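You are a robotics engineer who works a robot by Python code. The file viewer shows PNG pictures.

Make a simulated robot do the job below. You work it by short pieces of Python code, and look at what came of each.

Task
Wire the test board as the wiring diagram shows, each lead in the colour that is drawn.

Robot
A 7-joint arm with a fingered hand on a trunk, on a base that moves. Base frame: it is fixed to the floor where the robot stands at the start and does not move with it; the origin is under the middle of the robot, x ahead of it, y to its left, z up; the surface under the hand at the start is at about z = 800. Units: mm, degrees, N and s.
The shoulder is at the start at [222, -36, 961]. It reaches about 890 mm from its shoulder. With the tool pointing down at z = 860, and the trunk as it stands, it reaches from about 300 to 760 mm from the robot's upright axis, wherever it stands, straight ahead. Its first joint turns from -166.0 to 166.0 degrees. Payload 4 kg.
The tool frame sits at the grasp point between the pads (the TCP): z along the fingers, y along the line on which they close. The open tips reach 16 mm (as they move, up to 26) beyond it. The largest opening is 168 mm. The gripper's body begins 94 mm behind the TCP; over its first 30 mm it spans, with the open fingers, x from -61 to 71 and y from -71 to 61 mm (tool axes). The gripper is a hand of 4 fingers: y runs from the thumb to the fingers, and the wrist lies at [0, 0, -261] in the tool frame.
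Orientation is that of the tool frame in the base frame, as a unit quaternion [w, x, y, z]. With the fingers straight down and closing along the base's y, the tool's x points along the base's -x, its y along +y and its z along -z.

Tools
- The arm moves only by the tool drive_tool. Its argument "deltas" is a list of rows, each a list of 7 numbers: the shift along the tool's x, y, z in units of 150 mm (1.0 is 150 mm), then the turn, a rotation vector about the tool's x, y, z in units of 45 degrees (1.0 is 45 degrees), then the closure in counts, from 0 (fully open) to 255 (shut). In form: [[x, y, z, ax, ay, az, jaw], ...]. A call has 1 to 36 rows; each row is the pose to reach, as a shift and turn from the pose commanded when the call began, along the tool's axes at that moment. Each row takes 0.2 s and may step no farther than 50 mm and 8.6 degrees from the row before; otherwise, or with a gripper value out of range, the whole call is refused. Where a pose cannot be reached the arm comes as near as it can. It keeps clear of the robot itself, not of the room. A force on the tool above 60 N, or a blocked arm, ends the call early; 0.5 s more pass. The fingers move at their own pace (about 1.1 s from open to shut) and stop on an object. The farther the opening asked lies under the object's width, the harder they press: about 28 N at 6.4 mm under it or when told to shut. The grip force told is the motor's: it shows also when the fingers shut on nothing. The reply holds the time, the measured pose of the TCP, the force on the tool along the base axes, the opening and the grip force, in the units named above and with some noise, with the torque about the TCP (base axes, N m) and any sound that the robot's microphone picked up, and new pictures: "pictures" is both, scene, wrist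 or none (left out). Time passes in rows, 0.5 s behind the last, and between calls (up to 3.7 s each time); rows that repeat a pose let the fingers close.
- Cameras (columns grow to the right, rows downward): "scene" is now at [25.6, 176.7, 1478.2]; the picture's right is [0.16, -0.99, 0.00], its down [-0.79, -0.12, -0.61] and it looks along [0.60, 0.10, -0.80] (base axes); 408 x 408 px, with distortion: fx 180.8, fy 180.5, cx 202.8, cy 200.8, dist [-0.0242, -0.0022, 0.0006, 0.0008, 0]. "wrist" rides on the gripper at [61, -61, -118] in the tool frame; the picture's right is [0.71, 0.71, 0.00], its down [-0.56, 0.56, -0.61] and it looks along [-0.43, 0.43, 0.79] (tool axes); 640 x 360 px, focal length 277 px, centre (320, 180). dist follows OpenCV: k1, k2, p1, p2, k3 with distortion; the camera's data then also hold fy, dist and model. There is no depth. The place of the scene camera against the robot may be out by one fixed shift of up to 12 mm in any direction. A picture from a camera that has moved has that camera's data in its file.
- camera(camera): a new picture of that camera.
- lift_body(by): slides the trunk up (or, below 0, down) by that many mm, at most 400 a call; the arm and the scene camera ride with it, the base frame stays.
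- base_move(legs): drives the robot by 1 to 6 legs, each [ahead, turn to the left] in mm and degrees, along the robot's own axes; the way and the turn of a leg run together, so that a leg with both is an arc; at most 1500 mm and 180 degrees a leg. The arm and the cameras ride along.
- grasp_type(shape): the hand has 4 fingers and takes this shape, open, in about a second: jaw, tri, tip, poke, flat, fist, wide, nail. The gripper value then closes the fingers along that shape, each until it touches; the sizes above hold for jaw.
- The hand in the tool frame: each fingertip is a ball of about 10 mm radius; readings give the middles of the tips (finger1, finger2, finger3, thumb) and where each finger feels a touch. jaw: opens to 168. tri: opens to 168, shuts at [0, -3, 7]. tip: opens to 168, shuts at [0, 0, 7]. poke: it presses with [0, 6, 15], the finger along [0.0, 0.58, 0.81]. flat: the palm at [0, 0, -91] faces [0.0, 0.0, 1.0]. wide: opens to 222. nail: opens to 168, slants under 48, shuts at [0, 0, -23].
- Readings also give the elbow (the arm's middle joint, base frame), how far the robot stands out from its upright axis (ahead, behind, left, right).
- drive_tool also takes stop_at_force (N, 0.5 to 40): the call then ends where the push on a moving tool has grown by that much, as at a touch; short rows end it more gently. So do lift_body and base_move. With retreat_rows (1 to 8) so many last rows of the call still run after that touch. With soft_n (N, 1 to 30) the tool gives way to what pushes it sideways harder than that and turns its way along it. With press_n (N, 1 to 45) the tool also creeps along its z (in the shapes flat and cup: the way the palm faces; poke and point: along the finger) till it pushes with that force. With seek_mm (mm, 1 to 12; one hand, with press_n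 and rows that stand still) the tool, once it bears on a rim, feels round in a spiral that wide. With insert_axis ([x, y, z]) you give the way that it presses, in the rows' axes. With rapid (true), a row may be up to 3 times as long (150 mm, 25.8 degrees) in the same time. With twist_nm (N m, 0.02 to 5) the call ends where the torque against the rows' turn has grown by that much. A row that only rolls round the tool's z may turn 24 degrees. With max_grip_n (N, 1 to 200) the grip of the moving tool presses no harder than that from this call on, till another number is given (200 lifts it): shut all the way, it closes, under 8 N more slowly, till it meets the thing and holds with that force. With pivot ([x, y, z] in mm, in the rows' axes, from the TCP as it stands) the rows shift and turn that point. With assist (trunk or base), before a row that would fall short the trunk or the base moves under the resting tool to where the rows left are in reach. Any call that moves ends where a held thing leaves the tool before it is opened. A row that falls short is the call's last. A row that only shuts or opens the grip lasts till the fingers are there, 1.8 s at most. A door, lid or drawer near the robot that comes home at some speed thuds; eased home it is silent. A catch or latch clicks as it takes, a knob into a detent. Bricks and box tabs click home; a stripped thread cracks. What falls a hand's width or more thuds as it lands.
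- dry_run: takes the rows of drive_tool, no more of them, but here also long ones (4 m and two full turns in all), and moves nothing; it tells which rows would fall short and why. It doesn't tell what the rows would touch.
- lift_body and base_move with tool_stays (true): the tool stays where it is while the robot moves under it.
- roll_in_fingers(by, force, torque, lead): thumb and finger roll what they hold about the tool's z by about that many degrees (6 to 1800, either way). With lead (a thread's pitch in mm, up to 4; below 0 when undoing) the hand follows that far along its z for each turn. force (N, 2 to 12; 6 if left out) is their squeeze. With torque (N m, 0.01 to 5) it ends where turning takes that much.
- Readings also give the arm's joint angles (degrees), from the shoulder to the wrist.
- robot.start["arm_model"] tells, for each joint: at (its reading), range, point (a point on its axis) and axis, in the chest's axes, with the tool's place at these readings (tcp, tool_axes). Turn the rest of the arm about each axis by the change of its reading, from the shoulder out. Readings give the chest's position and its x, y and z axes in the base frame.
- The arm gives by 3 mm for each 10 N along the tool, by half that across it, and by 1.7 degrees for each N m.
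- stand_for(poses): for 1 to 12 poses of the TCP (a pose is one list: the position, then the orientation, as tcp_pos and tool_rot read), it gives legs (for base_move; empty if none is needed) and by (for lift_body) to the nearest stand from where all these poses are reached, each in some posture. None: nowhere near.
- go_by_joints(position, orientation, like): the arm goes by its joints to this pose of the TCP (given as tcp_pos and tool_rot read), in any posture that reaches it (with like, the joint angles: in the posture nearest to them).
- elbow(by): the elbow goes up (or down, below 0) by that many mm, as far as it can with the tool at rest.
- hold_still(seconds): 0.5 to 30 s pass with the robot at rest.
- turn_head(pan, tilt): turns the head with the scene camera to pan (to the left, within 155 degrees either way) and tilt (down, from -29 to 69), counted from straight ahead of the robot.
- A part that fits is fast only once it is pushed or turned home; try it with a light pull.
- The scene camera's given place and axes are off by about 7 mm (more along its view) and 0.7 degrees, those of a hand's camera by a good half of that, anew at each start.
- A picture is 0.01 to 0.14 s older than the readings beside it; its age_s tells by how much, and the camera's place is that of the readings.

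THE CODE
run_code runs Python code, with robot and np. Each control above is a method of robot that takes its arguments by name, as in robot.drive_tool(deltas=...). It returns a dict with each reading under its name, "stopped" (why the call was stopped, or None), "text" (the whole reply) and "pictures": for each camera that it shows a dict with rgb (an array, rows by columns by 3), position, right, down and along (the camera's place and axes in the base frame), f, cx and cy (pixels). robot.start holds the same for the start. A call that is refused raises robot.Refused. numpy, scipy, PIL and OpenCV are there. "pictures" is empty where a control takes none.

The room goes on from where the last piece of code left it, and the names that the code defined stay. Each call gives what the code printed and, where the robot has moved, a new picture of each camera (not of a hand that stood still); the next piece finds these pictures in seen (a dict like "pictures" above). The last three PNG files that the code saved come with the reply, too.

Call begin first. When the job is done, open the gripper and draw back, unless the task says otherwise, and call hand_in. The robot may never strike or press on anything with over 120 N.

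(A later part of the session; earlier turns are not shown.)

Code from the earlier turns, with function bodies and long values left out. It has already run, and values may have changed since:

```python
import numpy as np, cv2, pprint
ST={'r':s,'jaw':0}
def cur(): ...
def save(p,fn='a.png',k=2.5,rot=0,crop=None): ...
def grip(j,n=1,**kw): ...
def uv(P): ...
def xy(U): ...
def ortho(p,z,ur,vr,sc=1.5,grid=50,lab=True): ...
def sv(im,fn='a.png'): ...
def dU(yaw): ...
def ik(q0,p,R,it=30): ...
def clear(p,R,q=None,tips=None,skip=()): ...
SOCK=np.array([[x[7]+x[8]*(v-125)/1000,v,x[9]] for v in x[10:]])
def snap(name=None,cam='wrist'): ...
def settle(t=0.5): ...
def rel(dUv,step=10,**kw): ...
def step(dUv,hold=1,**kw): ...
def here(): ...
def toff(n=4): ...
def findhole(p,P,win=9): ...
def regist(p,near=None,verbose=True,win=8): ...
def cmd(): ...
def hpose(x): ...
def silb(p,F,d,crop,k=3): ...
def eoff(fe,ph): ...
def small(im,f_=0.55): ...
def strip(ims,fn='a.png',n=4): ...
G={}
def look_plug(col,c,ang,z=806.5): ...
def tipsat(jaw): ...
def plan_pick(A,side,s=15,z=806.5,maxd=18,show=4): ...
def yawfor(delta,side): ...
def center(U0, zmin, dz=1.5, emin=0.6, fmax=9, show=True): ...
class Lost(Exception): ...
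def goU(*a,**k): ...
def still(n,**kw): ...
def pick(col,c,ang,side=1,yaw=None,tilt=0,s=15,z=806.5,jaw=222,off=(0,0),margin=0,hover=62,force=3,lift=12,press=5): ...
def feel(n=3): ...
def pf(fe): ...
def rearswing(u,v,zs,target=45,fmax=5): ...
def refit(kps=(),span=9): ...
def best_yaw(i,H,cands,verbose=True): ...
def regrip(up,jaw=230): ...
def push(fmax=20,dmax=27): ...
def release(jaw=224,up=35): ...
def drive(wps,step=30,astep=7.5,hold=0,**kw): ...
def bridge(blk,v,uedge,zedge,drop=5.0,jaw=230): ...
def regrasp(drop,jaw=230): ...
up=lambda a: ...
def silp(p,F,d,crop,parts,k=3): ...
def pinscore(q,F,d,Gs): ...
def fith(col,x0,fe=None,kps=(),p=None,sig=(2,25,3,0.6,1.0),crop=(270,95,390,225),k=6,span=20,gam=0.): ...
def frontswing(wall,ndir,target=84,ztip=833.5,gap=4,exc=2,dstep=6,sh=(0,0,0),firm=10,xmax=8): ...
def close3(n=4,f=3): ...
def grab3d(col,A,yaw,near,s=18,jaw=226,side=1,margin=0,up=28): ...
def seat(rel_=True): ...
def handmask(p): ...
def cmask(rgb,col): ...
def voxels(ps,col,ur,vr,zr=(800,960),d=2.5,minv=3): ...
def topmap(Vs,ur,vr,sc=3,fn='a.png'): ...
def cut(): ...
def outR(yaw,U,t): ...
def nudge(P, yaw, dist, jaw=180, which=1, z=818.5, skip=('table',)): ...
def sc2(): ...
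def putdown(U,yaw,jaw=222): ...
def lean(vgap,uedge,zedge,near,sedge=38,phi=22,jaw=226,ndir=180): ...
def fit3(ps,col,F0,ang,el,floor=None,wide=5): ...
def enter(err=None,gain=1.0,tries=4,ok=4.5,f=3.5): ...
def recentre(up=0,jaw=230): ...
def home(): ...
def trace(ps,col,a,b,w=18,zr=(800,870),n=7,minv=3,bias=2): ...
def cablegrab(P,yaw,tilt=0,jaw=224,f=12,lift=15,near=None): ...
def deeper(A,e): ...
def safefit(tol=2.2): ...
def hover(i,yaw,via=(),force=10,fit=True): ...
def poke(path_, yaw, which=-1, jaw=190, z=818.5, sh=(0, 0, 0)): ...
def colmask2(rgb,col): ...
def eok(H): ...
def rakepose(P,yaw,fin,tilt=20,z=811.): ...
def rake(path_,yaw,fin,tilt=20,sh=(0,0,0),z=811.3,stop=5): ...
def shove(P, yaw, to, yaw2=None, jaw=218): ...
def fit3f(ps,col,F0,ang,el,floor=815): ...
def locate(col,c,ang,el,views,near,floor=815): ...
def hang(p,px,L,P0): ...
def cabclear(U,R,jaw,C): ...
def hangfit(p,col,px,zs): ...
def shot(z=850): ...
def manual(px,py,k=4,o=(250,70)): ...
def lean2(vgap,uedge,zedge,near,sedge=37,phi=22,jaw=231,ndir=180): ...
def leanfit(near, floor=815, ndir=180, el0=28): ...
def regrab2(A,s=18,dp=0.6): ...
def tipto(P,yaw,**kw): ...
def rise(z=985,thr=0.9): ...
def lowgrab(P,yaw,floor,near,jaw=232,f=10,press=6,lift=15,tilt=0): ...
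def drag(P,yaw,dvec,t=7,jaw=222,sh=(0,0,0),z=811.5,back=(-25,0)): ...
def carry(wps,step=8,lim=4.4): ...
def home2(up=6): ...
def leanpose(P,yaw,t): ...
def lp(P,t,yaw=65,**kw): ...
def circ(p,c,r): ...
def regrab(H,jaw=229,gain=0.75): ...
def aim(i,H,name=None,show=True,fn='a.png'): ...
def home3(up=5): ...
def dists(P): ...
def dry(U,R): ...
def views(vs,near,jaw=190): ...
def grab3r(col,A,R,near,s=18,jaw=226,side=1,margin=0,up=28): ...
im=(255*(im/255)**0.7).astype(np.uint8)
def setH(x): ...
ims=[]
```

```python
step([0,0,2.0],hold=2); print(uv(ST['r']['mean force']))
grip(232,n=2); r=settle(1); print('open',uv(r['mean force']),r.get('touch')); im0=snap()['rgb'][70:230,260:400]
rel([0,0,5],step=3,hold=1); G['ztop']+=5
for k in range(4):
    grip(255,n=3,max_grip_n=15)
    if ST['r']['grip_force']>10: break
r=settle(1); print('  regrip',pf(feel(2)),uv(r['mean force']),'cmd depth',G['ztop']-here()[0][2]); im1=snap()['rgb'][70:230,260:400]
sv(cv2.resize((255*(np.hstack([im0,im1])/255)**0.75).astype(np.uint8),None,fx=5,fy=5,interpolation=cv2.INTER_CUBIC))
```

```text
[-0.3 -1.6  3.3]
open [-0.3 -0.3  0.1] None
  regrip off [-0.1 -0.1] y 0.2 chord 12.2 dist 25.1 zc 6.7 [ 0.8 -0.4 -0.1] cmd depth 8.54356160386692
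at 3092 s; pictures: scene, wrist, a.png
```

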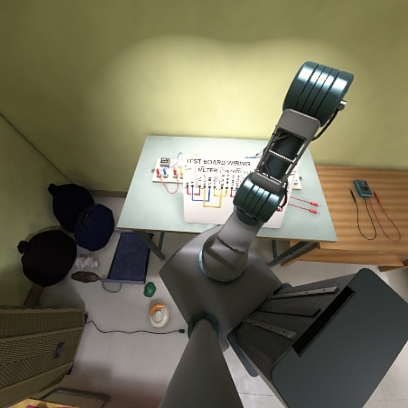

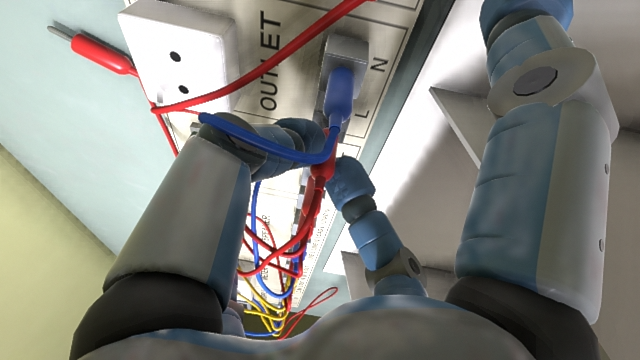

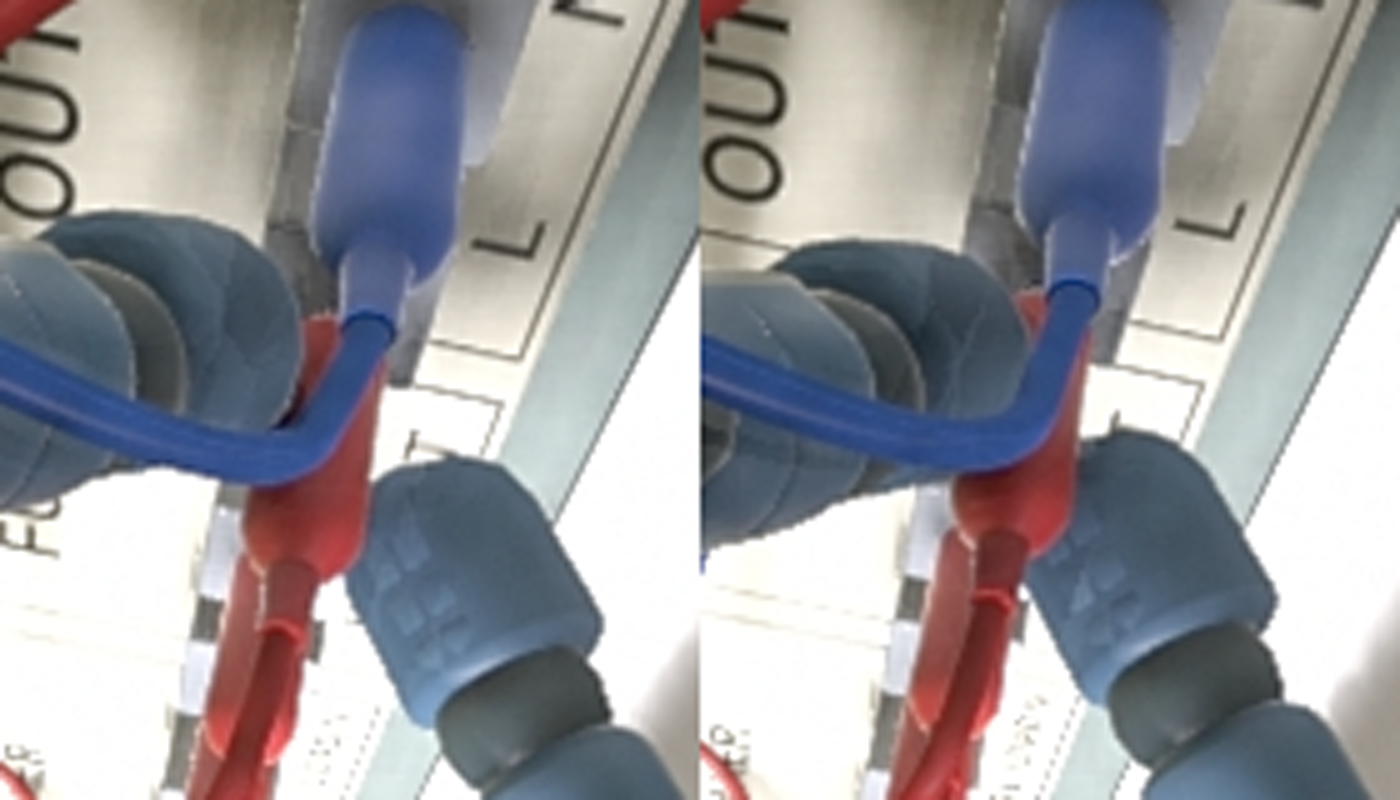

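```python
ok=home(); print('home',ok)
if ok: print('rise',rise(985))
save(snap(),'a.png',k=2)
```

```text
  push (cmd depth, depth, Fz, Fside) [(10.5, 10.1, 2.4, 0.5), (12.5, 10.2, 5.7, 0.4), (14.5, 13.0, 9.1, 1.5), (16.5, 13.0, 11.5, 1.7), (18.5, 16.4, 8.5, 1.3), (20.5, 16.0, 10.1, 1.4), (22.5, 16.4, 15.8, 1.6), (24.5, 18.4, 21.2, 1.8)]
  touch [None, [0.7, 5.8, 7.4], None, [0.2, -6.1, 7.7]]
t 3103.9 U [593.2 -14.9 897.7] yaw 54.4 zaxis [  4.8  13.3 -55.5] F [-0.4 -0.1  0.2] gap 36.7 gf 0.0 J [70.9, 1.0, 11.0, 132.4, -17.9, 38.4, -166.5] trunk 1.0 [(16.0, 'plugs', 'f3'), (28.6, 'card', 'neck')]
home True
rise True
at 3111 s; pictures: scene, wrist, b.png, a.png
```

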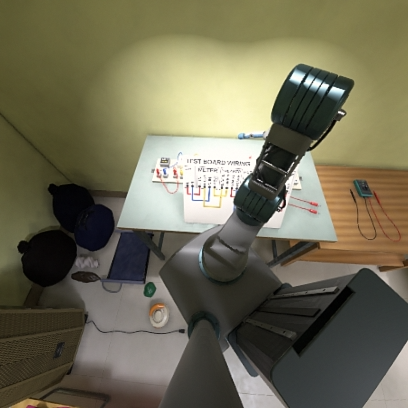

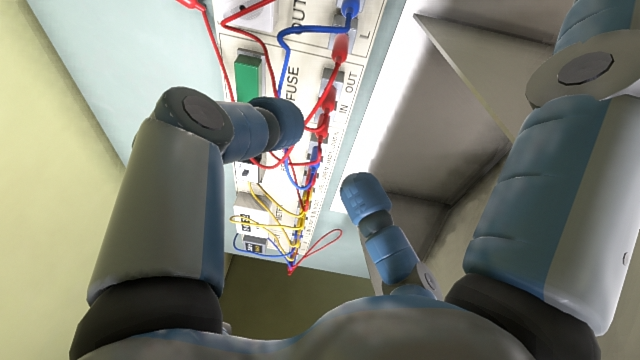

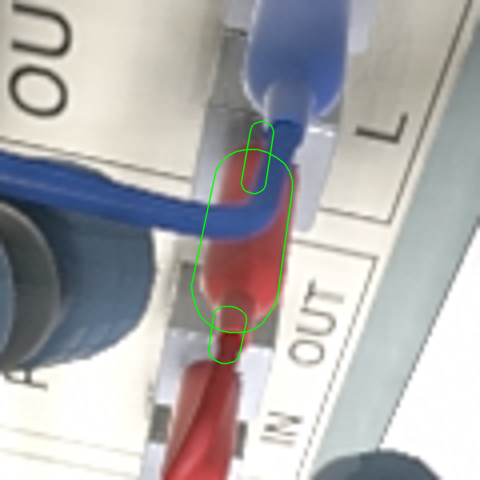

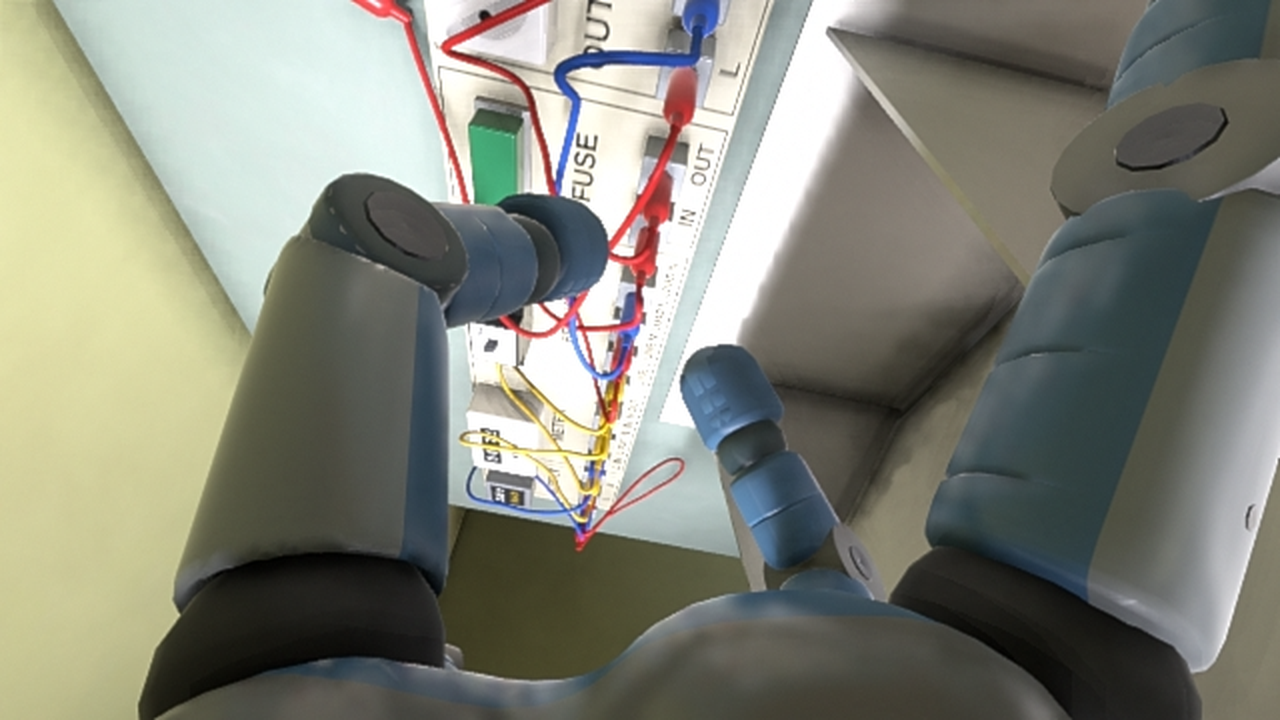

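```python
goU([690,-15,1000],50,step=20,astep=6,margin=4); grip(165)
ps=[]
for U,y in [([735,0,960],40),([745,-10,960],-30),([770,10,930],-90)]:
    r=goU(U,y,step=15,astep=7,hold=2,margin=4); ps.append(snap()); print(uv(r['mean force']))
sv(np.vstack([p['rgb'] for p in ps]),'a.png')
sv(np.hstack([ortho(p,806.5,(640,860),(-110,130),sc=2) for p in ps]),'b.png')
```

```text
[0.4 0.1 0.2]
[-0.2 -0.  -0.1]
[ 0.  -0.5 -0.3]
at 3120 s; pictures: scene, wrist, a.png, b.png
```

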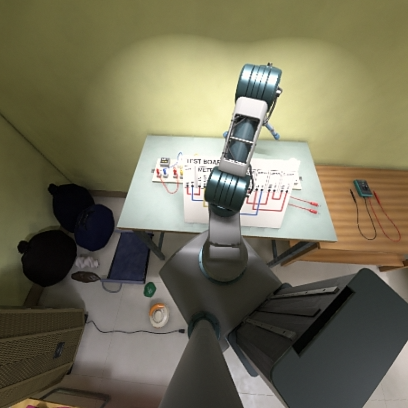

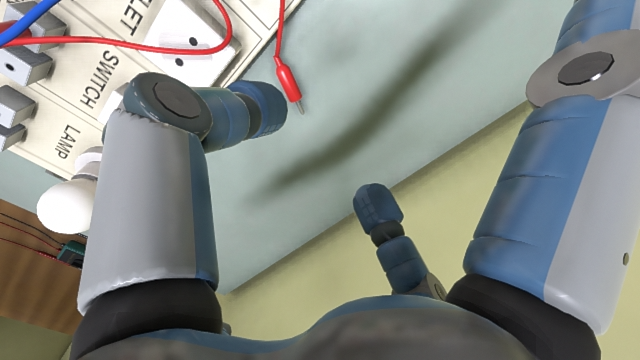

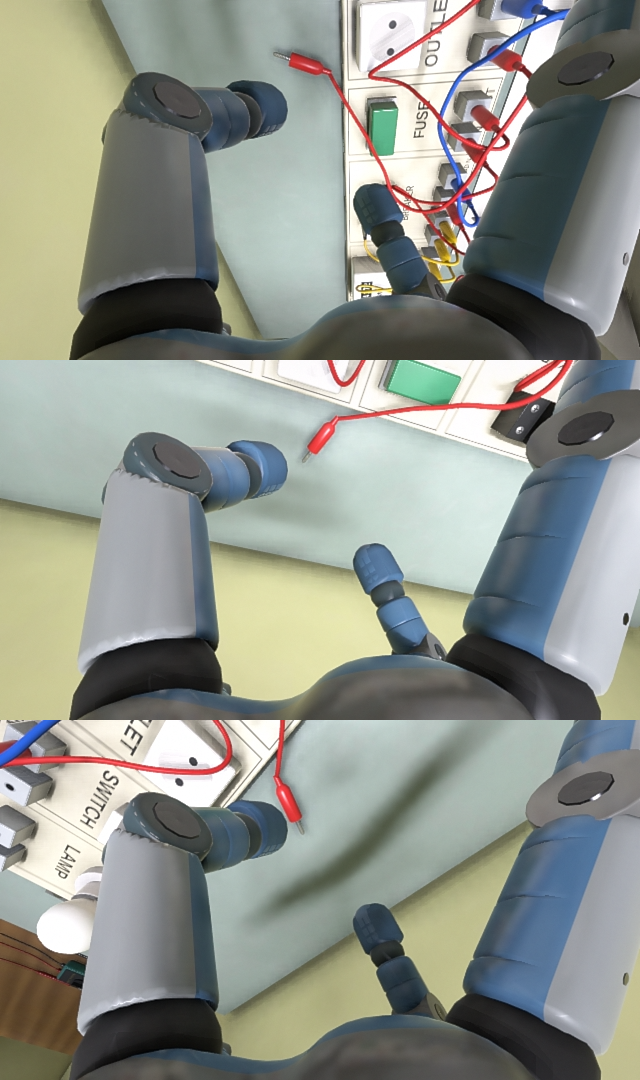

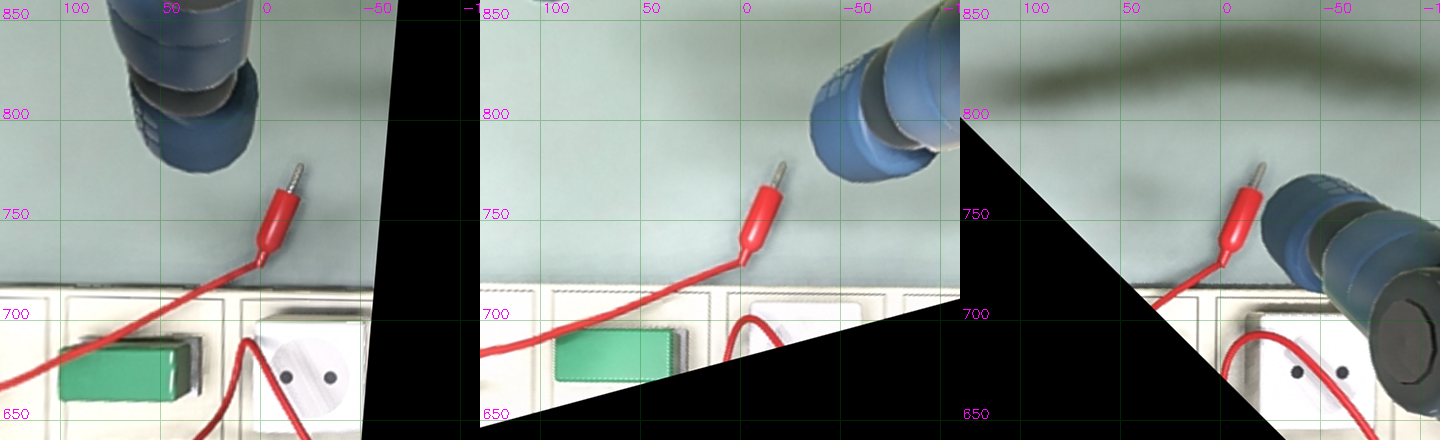

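```python
A=look_plug('r',(750,-9),-22); sv(A['im'])
V=trace(ps,'r',(727,4),(670,130),w=22,zr=(802,920),n=9,minv=2)
Q=A['F'][:2]-5*A['d'][:2]
def ball(th,s=23,l=16): t=np.radians(th); return Q-s*np.array([np.cos(t),np.sin(t)])+l*np.array([np.sin(t),-np.cos(t)])
pts=[ball(A['ang'],l=19.5)]+[ball(t) for t in (-35,-50,-65,-80,-95)]; print(np.round(pts,1))
for yaw in (-70,-80,-90,-100):
    for jaw in (165,195,220):
        y=-uv(dU(yaw)[:,1]); r_=9.3+(255-jaw)*0.33
        print(yaw,jaw,[clear(xy(np.r_[P,818.5]-r_*y),dU(yaw),tips=tipsat(jaw),skip=('table',))[0] for P in (pts[0],pts[2],pts[4])])
```

```text
plug F [763.6 -15.9 806.5] ang -23.3 fill 0.91 cmd-cam [ 0.3 -1.  -0.7]
   [726.8   3.2 810.8] [1.4 1.  6. ] 140
   [718.   18.2 820.8] [1.4 1.  7.1] 164
   [709.2  33.2 828.9] [1.2 0.9 6.4] 120
   [699.2  48.2 842. ] [ 3.9  2.  18.2] 453
   [690.5  63.2 852. ] [ 3.6  1.8 18.7] 433
   [680.5  78.2 873.2] [ 4.9  2.3 25.5] 557
   [674.2  93.2 885.8] [ 4.8  2.2 15.5] 498
   [664.2 108.2 869.5] [ 5.2  2.4 11.7] 696
   [659.2 124.5 849.5] [ 5.3  2.6 13.2] 891
[[730.2 -22.7]
 [731.  -13.8]
 [732.   -6.5]
 [734.8   0.2]
 [739.3   6. ]
 [745.1  10.4]]
-70 165 [(-1.9, 'outlet', 'f3'), (-0.9, 'outlet', 'f3'), (4.7, 'outlet', 'f3')]
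-70 195 [(-4.9, 'outlet', 'f3'), (-4.1, 'outlet', 'f3'), (1.2, 'outlet', 'f3')]
-70 220 [(-6.6, 'outlet', 'f3'), (-6.1, 'outlet', 'f3'), (-1.0, 'outlet', 'f3')]
-80 165 [(-2.4, 'outlet', 'f3'), (-1.5, 'outlet', 'f3'), (4.4, 'outlet', 'f3')]
-80 195 [(-5.2, 'outlet', 'f3'), (-4.7, 'outlet', 'f3'), (0.8, 'outlet', 'f3')]
-80 220 [(-6.6, 'outlet', 'f3'), (-6.5, 'outlet', 'f3'), (-1.4, 'outlet', 'f3')]
-90 165 [(-2.6, 'outlet', 'f3'), (-1.7, 'outlet', 'f3'), (5.8, 'outlet', 'f3')]
-90 195 [(-5.2, 'outlet', 'f3'), (-4.8, 'outlet', 'f3'), (2.8, 'outlet', 'f3')]
-90 220 [(-6.6, 'outlet', 'f3'), (-6.6, 'outlet', 'f3'), (1.1, 'outlet', 'f3')]
-100 165 [(-2.4, 'outlet', 'f3'), (-1.5, 'outlet', 'f3'), (6.1, 'board', 'f3')]
-100 195 [(-5.2, 'outlet', 'f3'), (-4.6, 'outlet', 'f3'), (5.2, 'board', 'f3')]
-100 220 [(-6.6, 'outlet', 'f3'), (-6.3, 'outlet', 'f3'), (4.7, 'board', 'f3')]
at 3120 s; pictures: a.png
```

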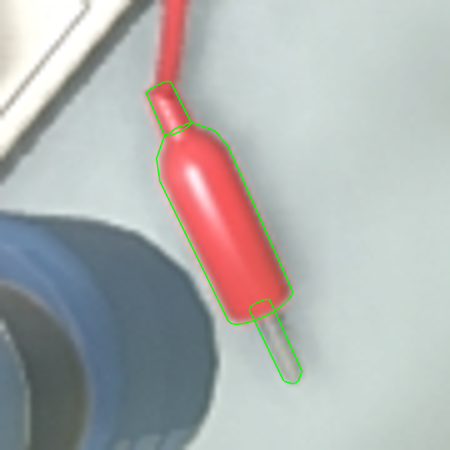

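```python
for yaw in (-55,-65,-75,-85):
    out=[]
    for P in (pts[0]+[1,-2],pts[2],pts[5]):
        U,R=rakepose(P,yaw,1,20,811.3); q,e=ik(ST['r']['joint angles'],xy(U),R,it=60)
        out.append((clear(xy(U),R,q,tips=tipsat(232),skip=('table',))[:2],round(e,1)))
    print(yaw,U,out)
```

```text
-55 [814.4 -88.5 841.9] [([(2.8, 'board', 'f0'), (19.1, 'outlet', 'f0')], np.float64(0.2)), ([(3.4, 'board', 'f0'), (19.9, 'outlet', 'f0')], np.float64(0.1)), ([(16.3, 'board', 'f0'), (29.3, 'wall', 'f2')], np.float64(0.1))]
-65 [796.2 -99.1 841.9] [([(2.8, 'board', 'f0'), (19.1, 'outlet', 'f0')], np.float64(0.0)), ([(3.4, 'board', 'f0'), (19.9, 'outlet', 'f0')], np.float64(0.0)), ([(16.4, 'board', 'f0'), (34.7, 'outlet', 'f0')], np.float64(0.3))]
-75 [ 776.4 -106.3  841.9] [([(2.8, 'board', 'f0'), (17.7, 'switch', 'f3')], np.float64(0.2)), ([(3.4, 'board', 'f0'), (13.9, 'switch', 'f3')], np.float64(0.2)), ([(16.4, 'board', 'f0'), (23.3, 'switch', 'f3')], np.float64(0.1))]
-85 [ 755.6 -109.9  841.9] [([(2.8, 'board', 'f0'), (7.1, 'switch', 'f3')], np.float64(0.1)), ([(0.2, 'switch', 'f3'), (3.5, 'board', 'f0')], np.float64(0.1)), ([(8.1, 'switch', 'f3'), (16.4, 'board', 'f0')], np.float64(0.0))]
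at 3120 s; pictures: none, as the robot has not moved
```

```python
goU([790,-90,930],-62,step=20,margin=4)
rake([np.array(P) for P in [(732,-27),(732.5,-14),(733.5,-6),(736.5,1),(741.5,8),(749,14),(757,18)]],-62,1,tilt=20,sh=A['shift'])
goU([790,-40,900],-80,step=15,margin=4); grip(165); goU([775,5,890],-80,step=15,hold=1,margin=4); p=snap(); save(p,'a.png',k=2); sv(ortho(p,806.5,(680,860),(-110,130),sc=3),'b.png')
```

```text
down -3.5703707504804925 [[126.5, 0.3, -5.9], None, None, None]
at 3140 s; pictures: scene, wrist, a.png, b.png
```

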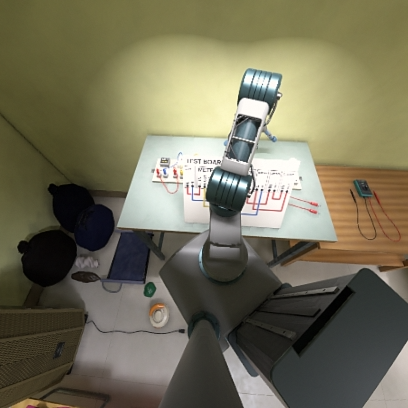

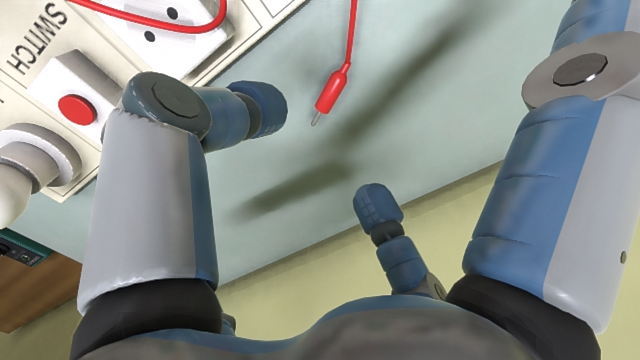

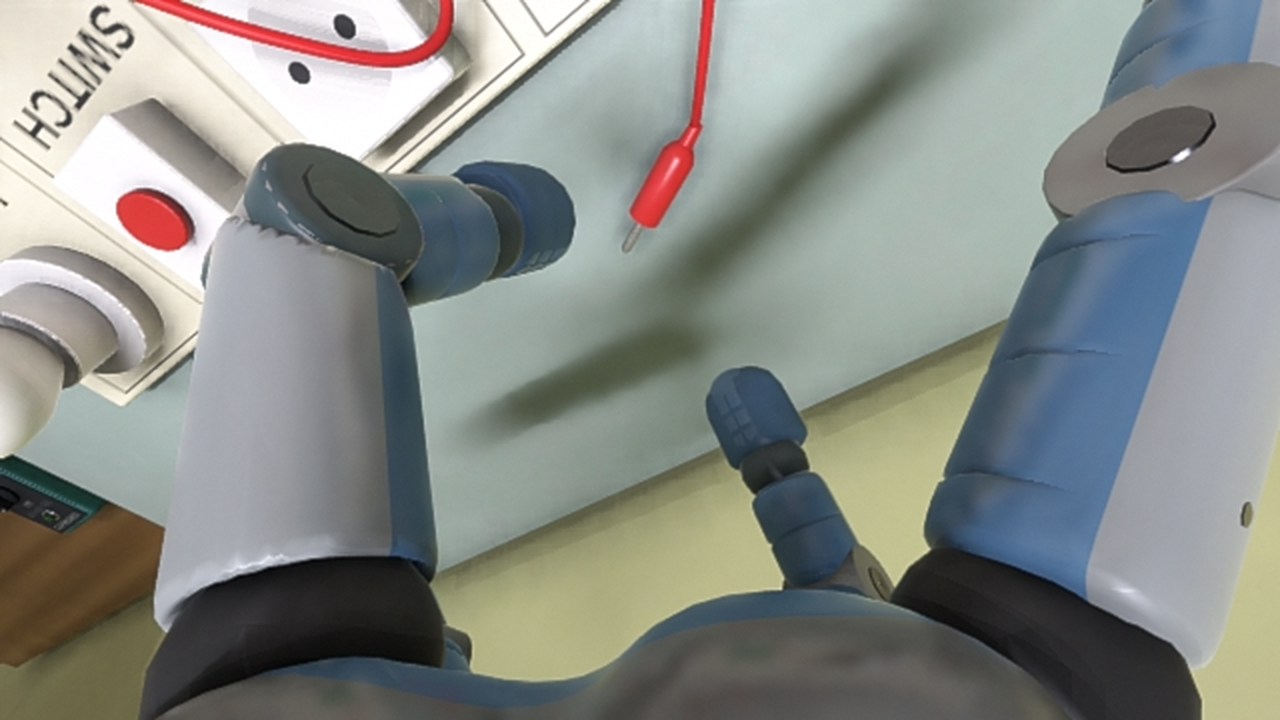

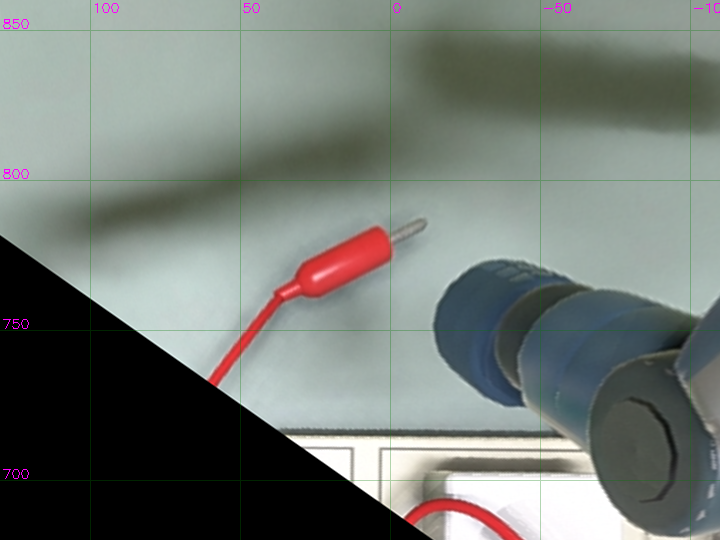

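```python
H=pick('r',(773,16),-65,side=-1,s=16,jaw=223,yaw=-71,press=6.5)
```

```text
plug F [779.3   2.2 806.5] ang -62.2 fill 0.94 cmd-cam [ 0.7  0.2 -0.9]
  clear [(9.4, 'outlet', 'f3'), (9.7, 'board', 'f0'), (23.9, 'breaker', 'f0')]
STOPPED stopped in row 7: the force on the tool changed by as much as was aske
  down at [772.8  16.9 817.2] [None, [4.5, 19.5, 18.9], None, None]
  press [ 0.5 -0.3  2.2] [None, [2.3, 21.0, 17.2], None, [3.0, -21.0, 17.0]]
  press [-0.1 -0.7  6.4] [None, [2.9, 21.6, 18.4], None, [1.1, -20.0, 18.3]]
  gap 9.6 gf 3.1 tips [0.1, 14.1, 6.2] [0.1, -13.2, 5.6] idle [111.8, 0.4, -4.5] touch [None, [0.9, 10.9, 14.0], None, [2.0, -8.6, 12.0]] meanF [0.48, 0.0, 5.92]
  gap 8.9 gf 3.4 tips [0.1, 14.1, 6.2] [0.1, -13.2, 5.6] idle [111.2, 0.2, -3.1] touch [None, [-0.6, 5.9, 9.4], None, [1.3, -5.5, 8.7]] meanF [-0.2, -0.02, -0.15]
  held [ 16.3 187.4   0.1   0.2  -3.1] off [-0.2  2. ] chord 12.075
at 3155 s; pictures: scene, wrist, a.png
```

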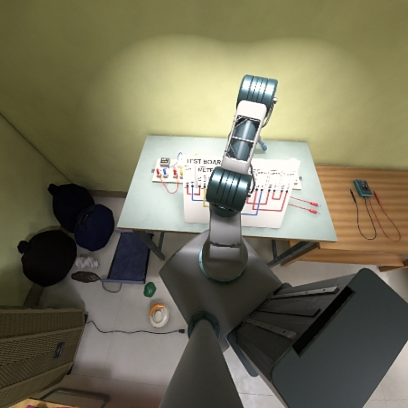

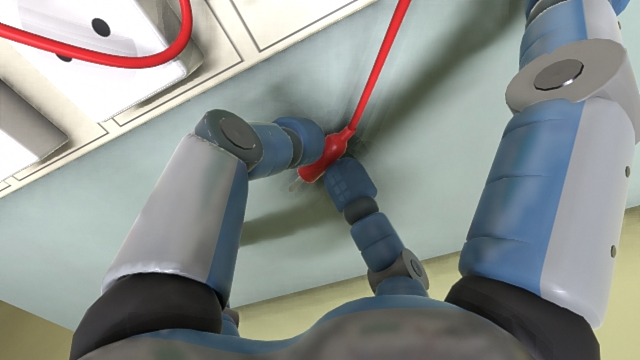

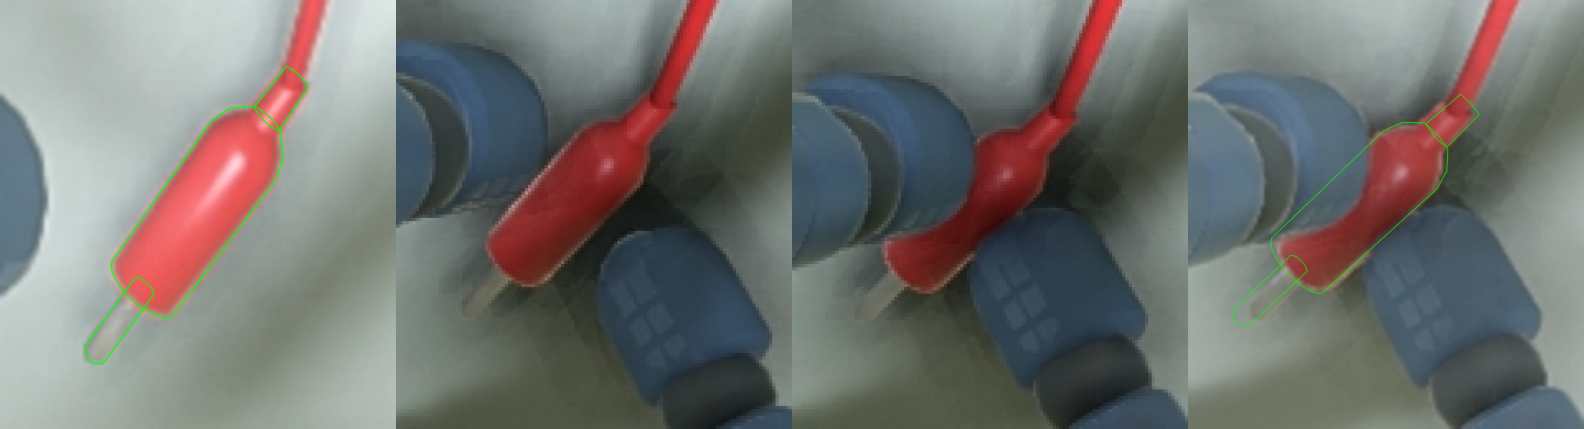

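```python
carry([([782,-25,838],-90),([790,-65,850],-112),([785,-90,915],-125),([765,-105,926],-155)],step=8)
```

```text
[782, -25, 838] -90 [ 0.4  0.3 -0.9] off [0.1 2. ] y 0.0 chord 12.2 dist 27.3 zc 5.9
[790, -65, 850] -112 [-0.1 -0.9 -0.3] off [-0.1  2.2] y -0.4 chord 12.2 dist 27.3 zc 5.9
[785, -90, 915] -125 [-0.3 -0.8  0.5] off [-0.5  1.5] y 0.1 chord 11.8 dist 27.3 zc 5.9
[765, -105, 926] -155 [ 0.1  0.3 -0.8] off [0.4 2.6] y 0.2 chord 12.2 dist 27.3 zc 5.9
at 3163 s; pictures: scene, wrist, a.png
```

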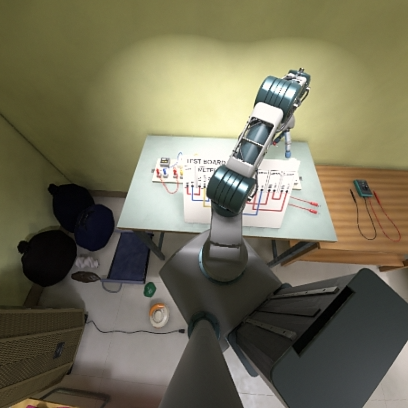

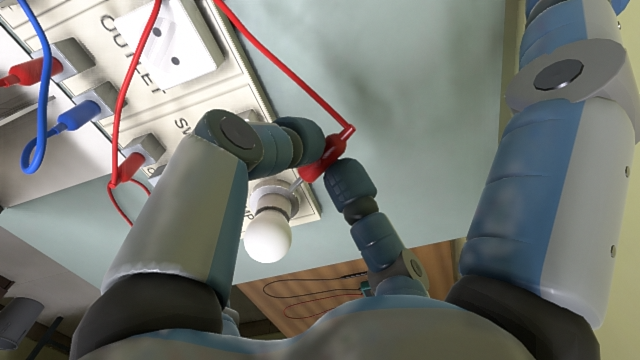

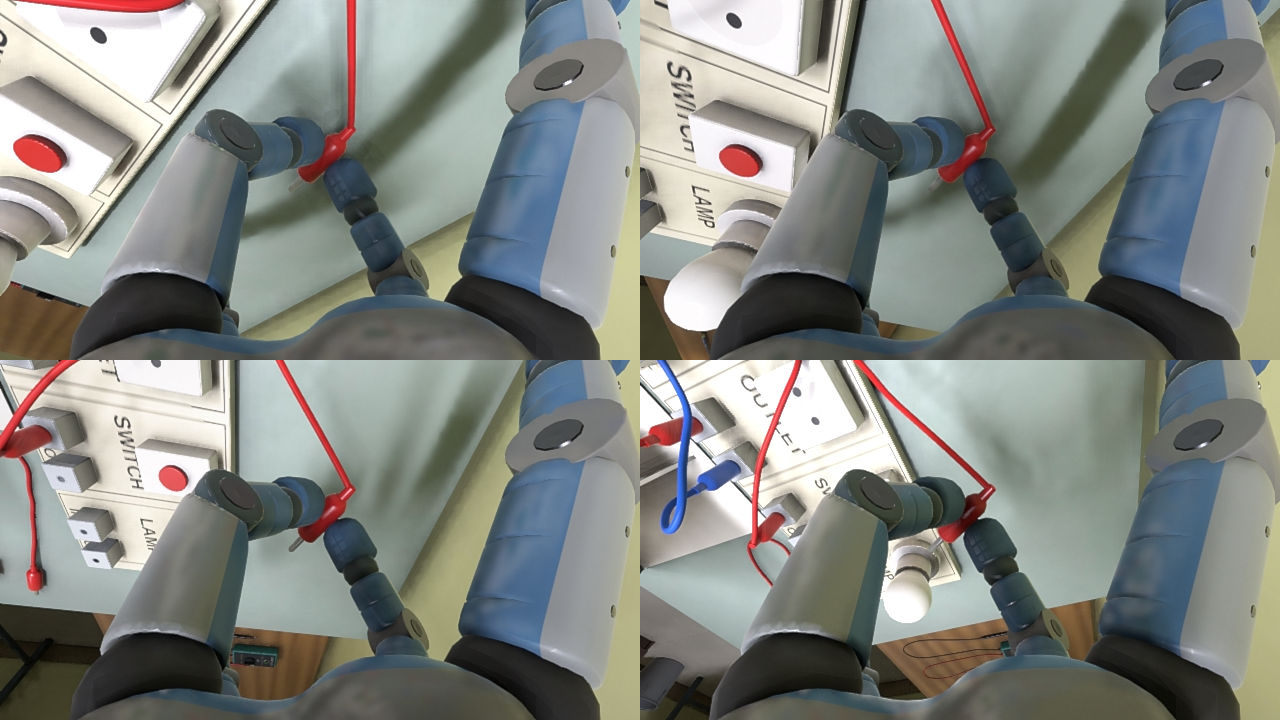

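```python
carry([([715,-112,928],-172),([650,-113,925],-180)],step=8)
H=refit(span=20); sv(H['im'],'b.png')
```

```text
[715, -112, 928] -172 [-0.5  0.8  0.1] off [0.1 2.5] y 0.4 chord 13.2 dist 26.3 zc 5.7
[650, -113, 925] -180 [0.1 0.6 0.3] off [0.2 2.2] y 0.2 chord 11.3 dist 26.3 zc 5.7
  refit [ 16.6 192.3   0.3   0.4  -3.5] tip [-32.6   0.6   3.4] off [0.2 2.2] y -0.0 chord 11.9 dist 26.3 zc 5.7
at 3168 s; pictures: scene, wrist, a.png, b.png
```

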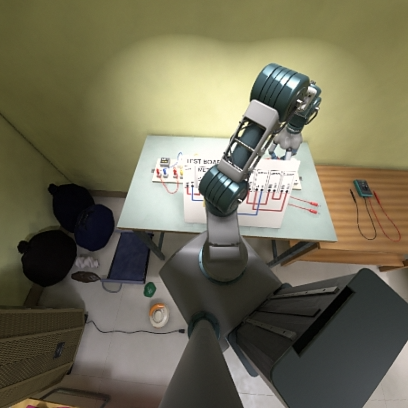

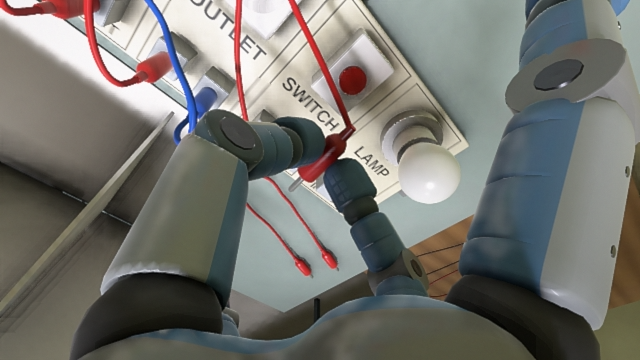

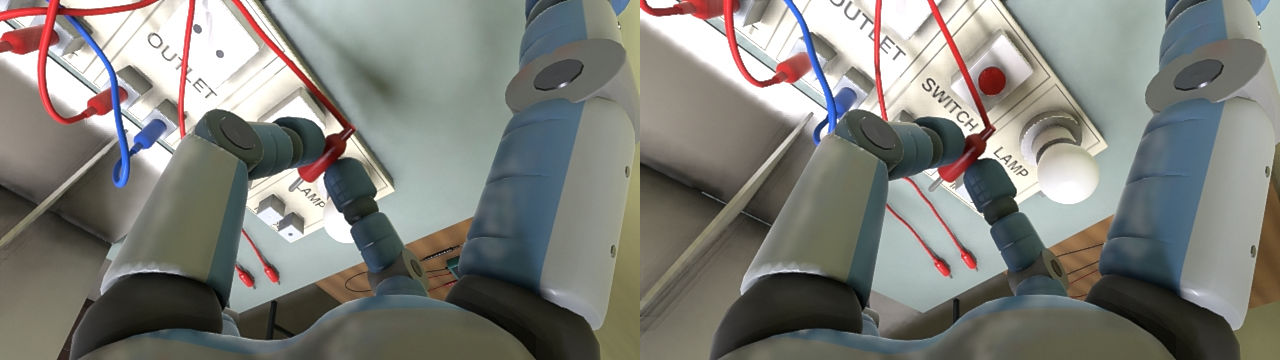

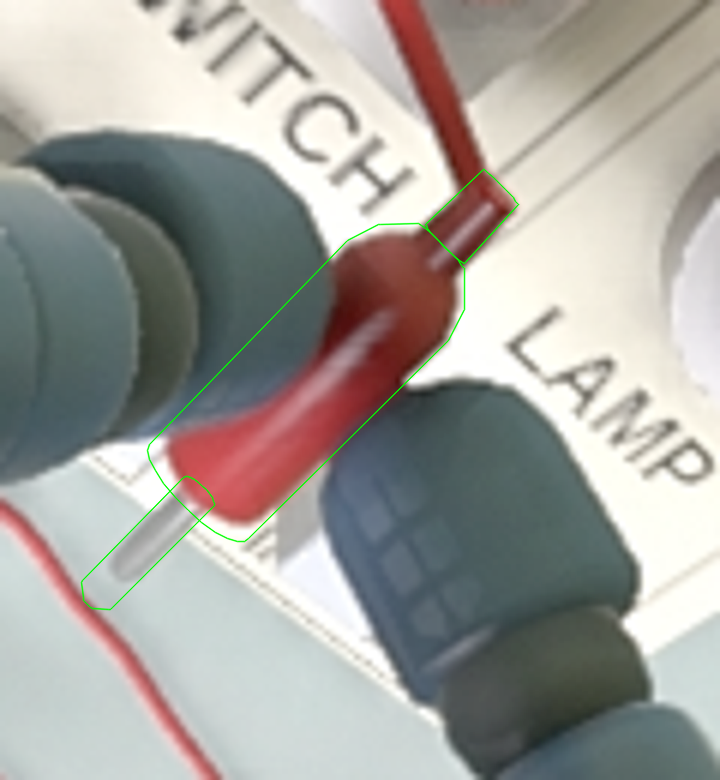

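```python
x=G['H']['x'].copy(); x[0]=16.0; x[1]=186; setH(x)
lean2(-112.5,652,842,15,sedge=35); A=leanfit(15,el0=34); strip(G['ims']+[A['im']])
```

```text
lean shift [0. 0. 0.] z 847.0 [-0.3, -0.4, -0.3, 0.6, 0.7] off [0.5 2. ] y -0.2 chord 11.5 dist 26.3 zc 5.7
  gap 16.4 gf 0.1 tips [-0.5, 16.6, 6.6] [0.0, -16.0, 6.3] idle [124.0, -0.1, -12.8] touch None meanF [-0.1, -0.35, 0.11]
  F [ 620.  -111.5  827.1] ang 187.1 el 27.1 tip [ 605.8 -113.2  819.8] relief [ 655.3 -107.1  845.3] cmd-true [ 0.1 -1.2  0.3]
at 3176 s; pictures: scene, wrist, a.png
```

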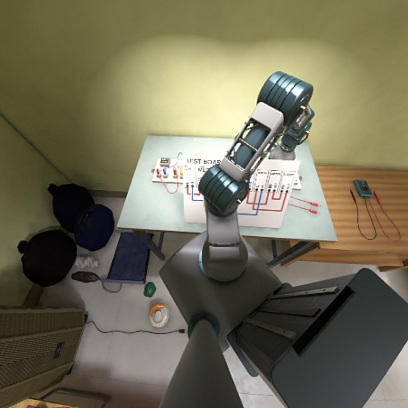

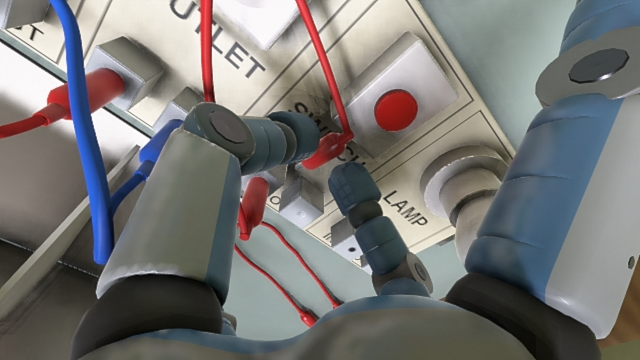

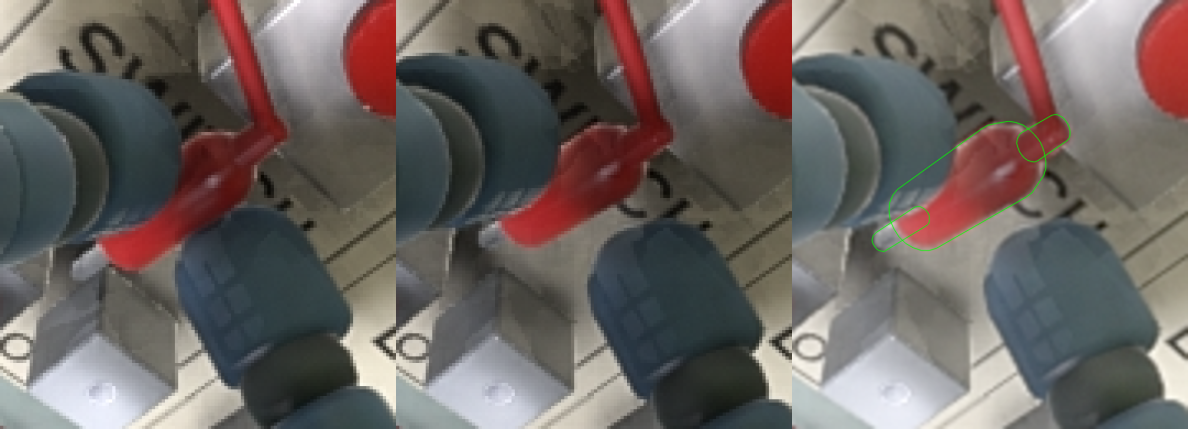

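```python
ST['blend']=False; grip(220,n=2); ST['blend']=True
rel([0,0,35],step=8); print(rise(985))
goU([690,-112,1000],-180,step=15,margin=4); goU([690,-112,1000],-100,step=15,astep=8,margin=4); goU([690,-112,1000],-20,step=15,astep=8,margin=4); goU([642,-118,1000],-20,step=15,margin=4)
ps=views([([640,-118,928],-20),([636,-116,918],8),([632,-116,934],45)],15)
A=fit3f(ps,'r',A['F'],187,30)
sv(np.vstack([p['rgb'] for p in ps]),'a.png')
```

```text
True
[640, -118, 928] -20 [ 0.3 -0.2 -0.6] True
[636, -116, 918] 8 [-0.2  0.1 -0.5] True
[632, -116, 934] 45 [ 0.2  0.1 -0.3] True
  F [ 619.8 -111.6  827.2] ang 185.2 el 30.1 tip [ 606.  -112.8  819.2] relief [ 654.2 -108.4  847.2]
  lowered by 2.2 [ 620.2 -110.8  825. ]
at 3200 s; pictures: scene, wrist, b.png, a.png
```

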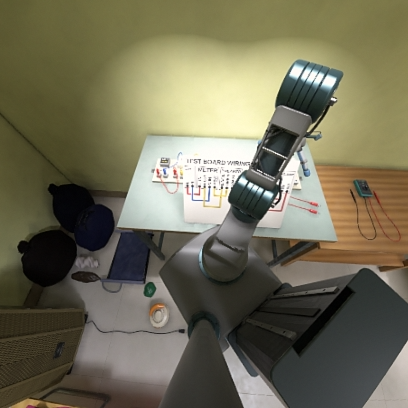

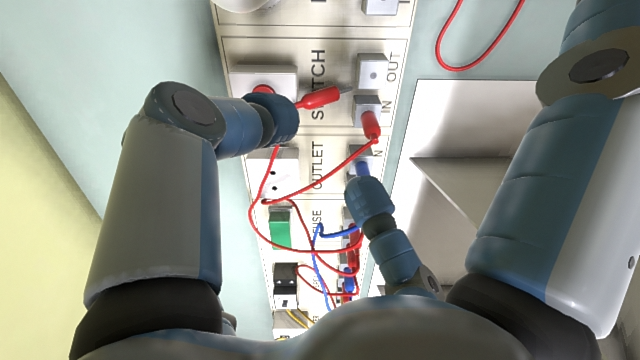

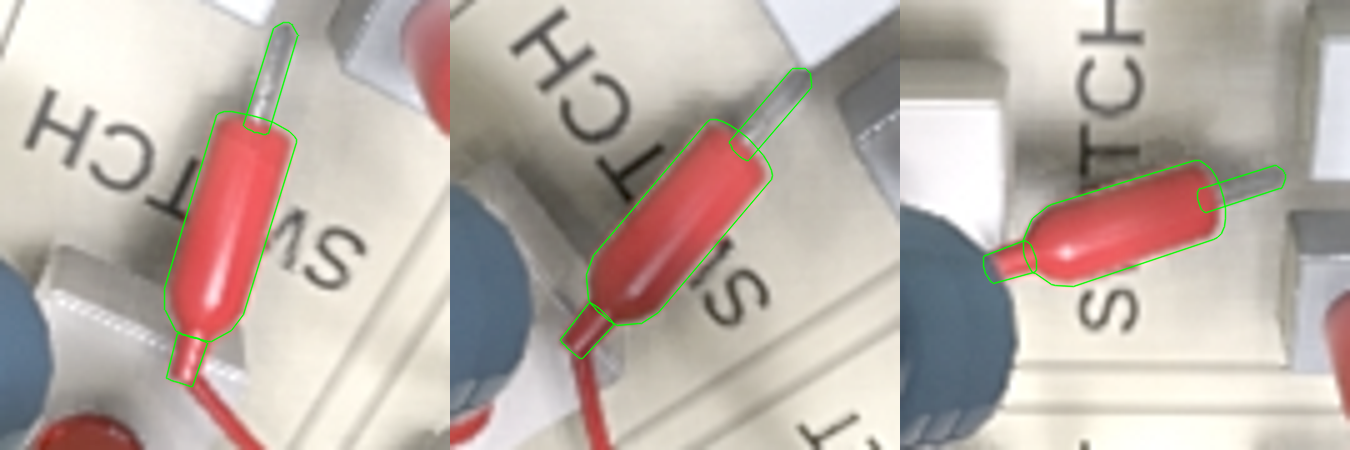

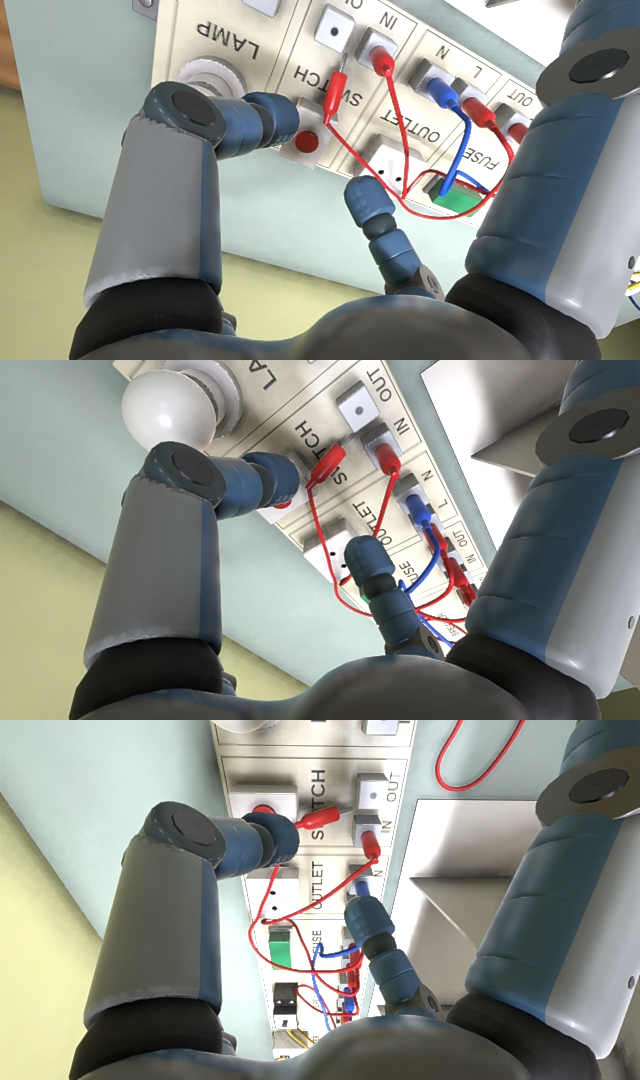

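```python
goU([635,-110,932],4,step=12,astep=6,margin=3); grip(226)
H=grab3d('r',deeper(A,0.2),4,15,s=18); print(eok(H))
```

```text
clear [(4.9, 'switch', 'f3'), (8.2, 'lamp', 'f3'), (8.7, 'board', 'f1')]
  shift [ 0.  -0.9 -0. ]
  grabbed off [-0.3  0.7] y 1.1 chord 11.7 dist 27.0 zc 7.4 [20.2 35.5 -0.3  1.2 -0.1]
True
at 3212 s; pictures: scene, wrist, a.png
```

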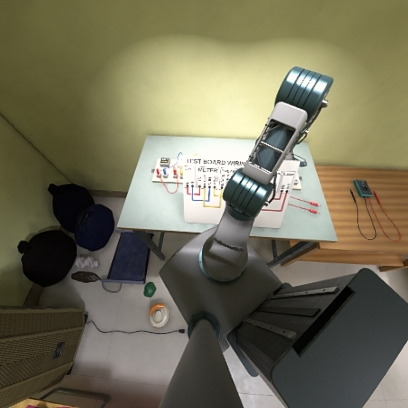

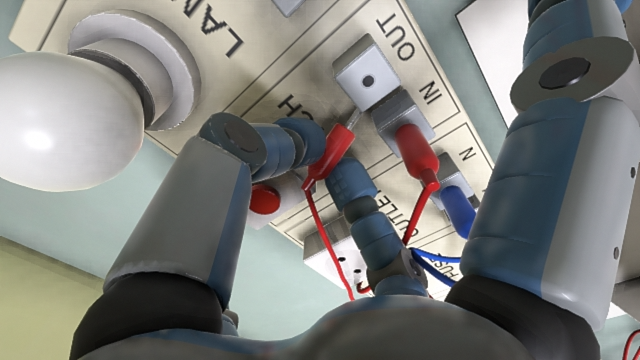

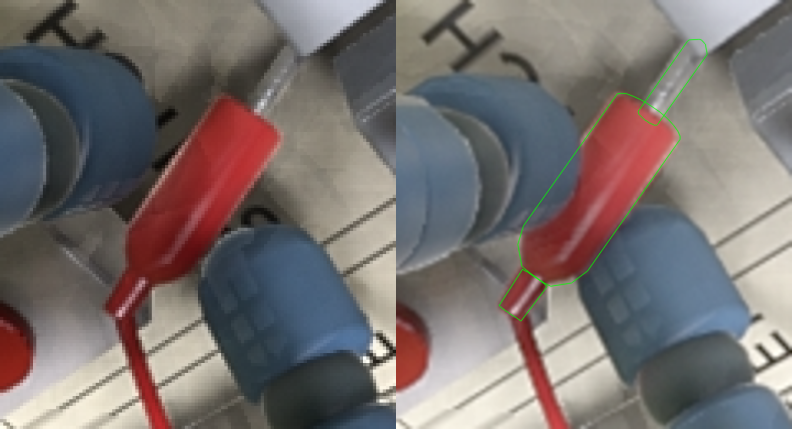

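```python
rel([1.5,0,5]); rel([0,0,20]); goU(here()[0],0,margin=0); H=refit(span=4)
H=frontswing((SOCK[15,0]+11.2,SOCK[15,1]),180,target=85,ztip=831.5,gap=3)
```

```text
refit [20.4 35.9 -0.7  1.4  0.4] tip [29.3  1.  28.5] off [0.1 1. ] y 1.1 chord 12.4 dist 27.0 zc 7.4
  swing a42+0:44 s20 e-0 F1.3 | a48+0:49 s20 e-0 F1.2 | a54+0:51 s20 e-0 F1.0 | a60+0:58 s19 e0 F1.1 | a66+0:63 s19 e1 F0.6 | a72+0:69 s19 e0 F0.7 | a78+0:75 s19 e0 F0.7 | a84+0:80 s18 e1 F0.7 | a85+0:82 s18 e1 F0.8 | a85+1:83 s18 e1 F1.0 | a85+3:84 s18 e1 F0.5
  refit [18.  81.9 -2.2  0.8  0.6] tip [ 4.2 -0.5 40.6] off [-0.2 -0. ] y 0.8 chord 12.2 dist 26.2 zc 8.1
at 3236 s; pictures: scene, wrist, a.png
```

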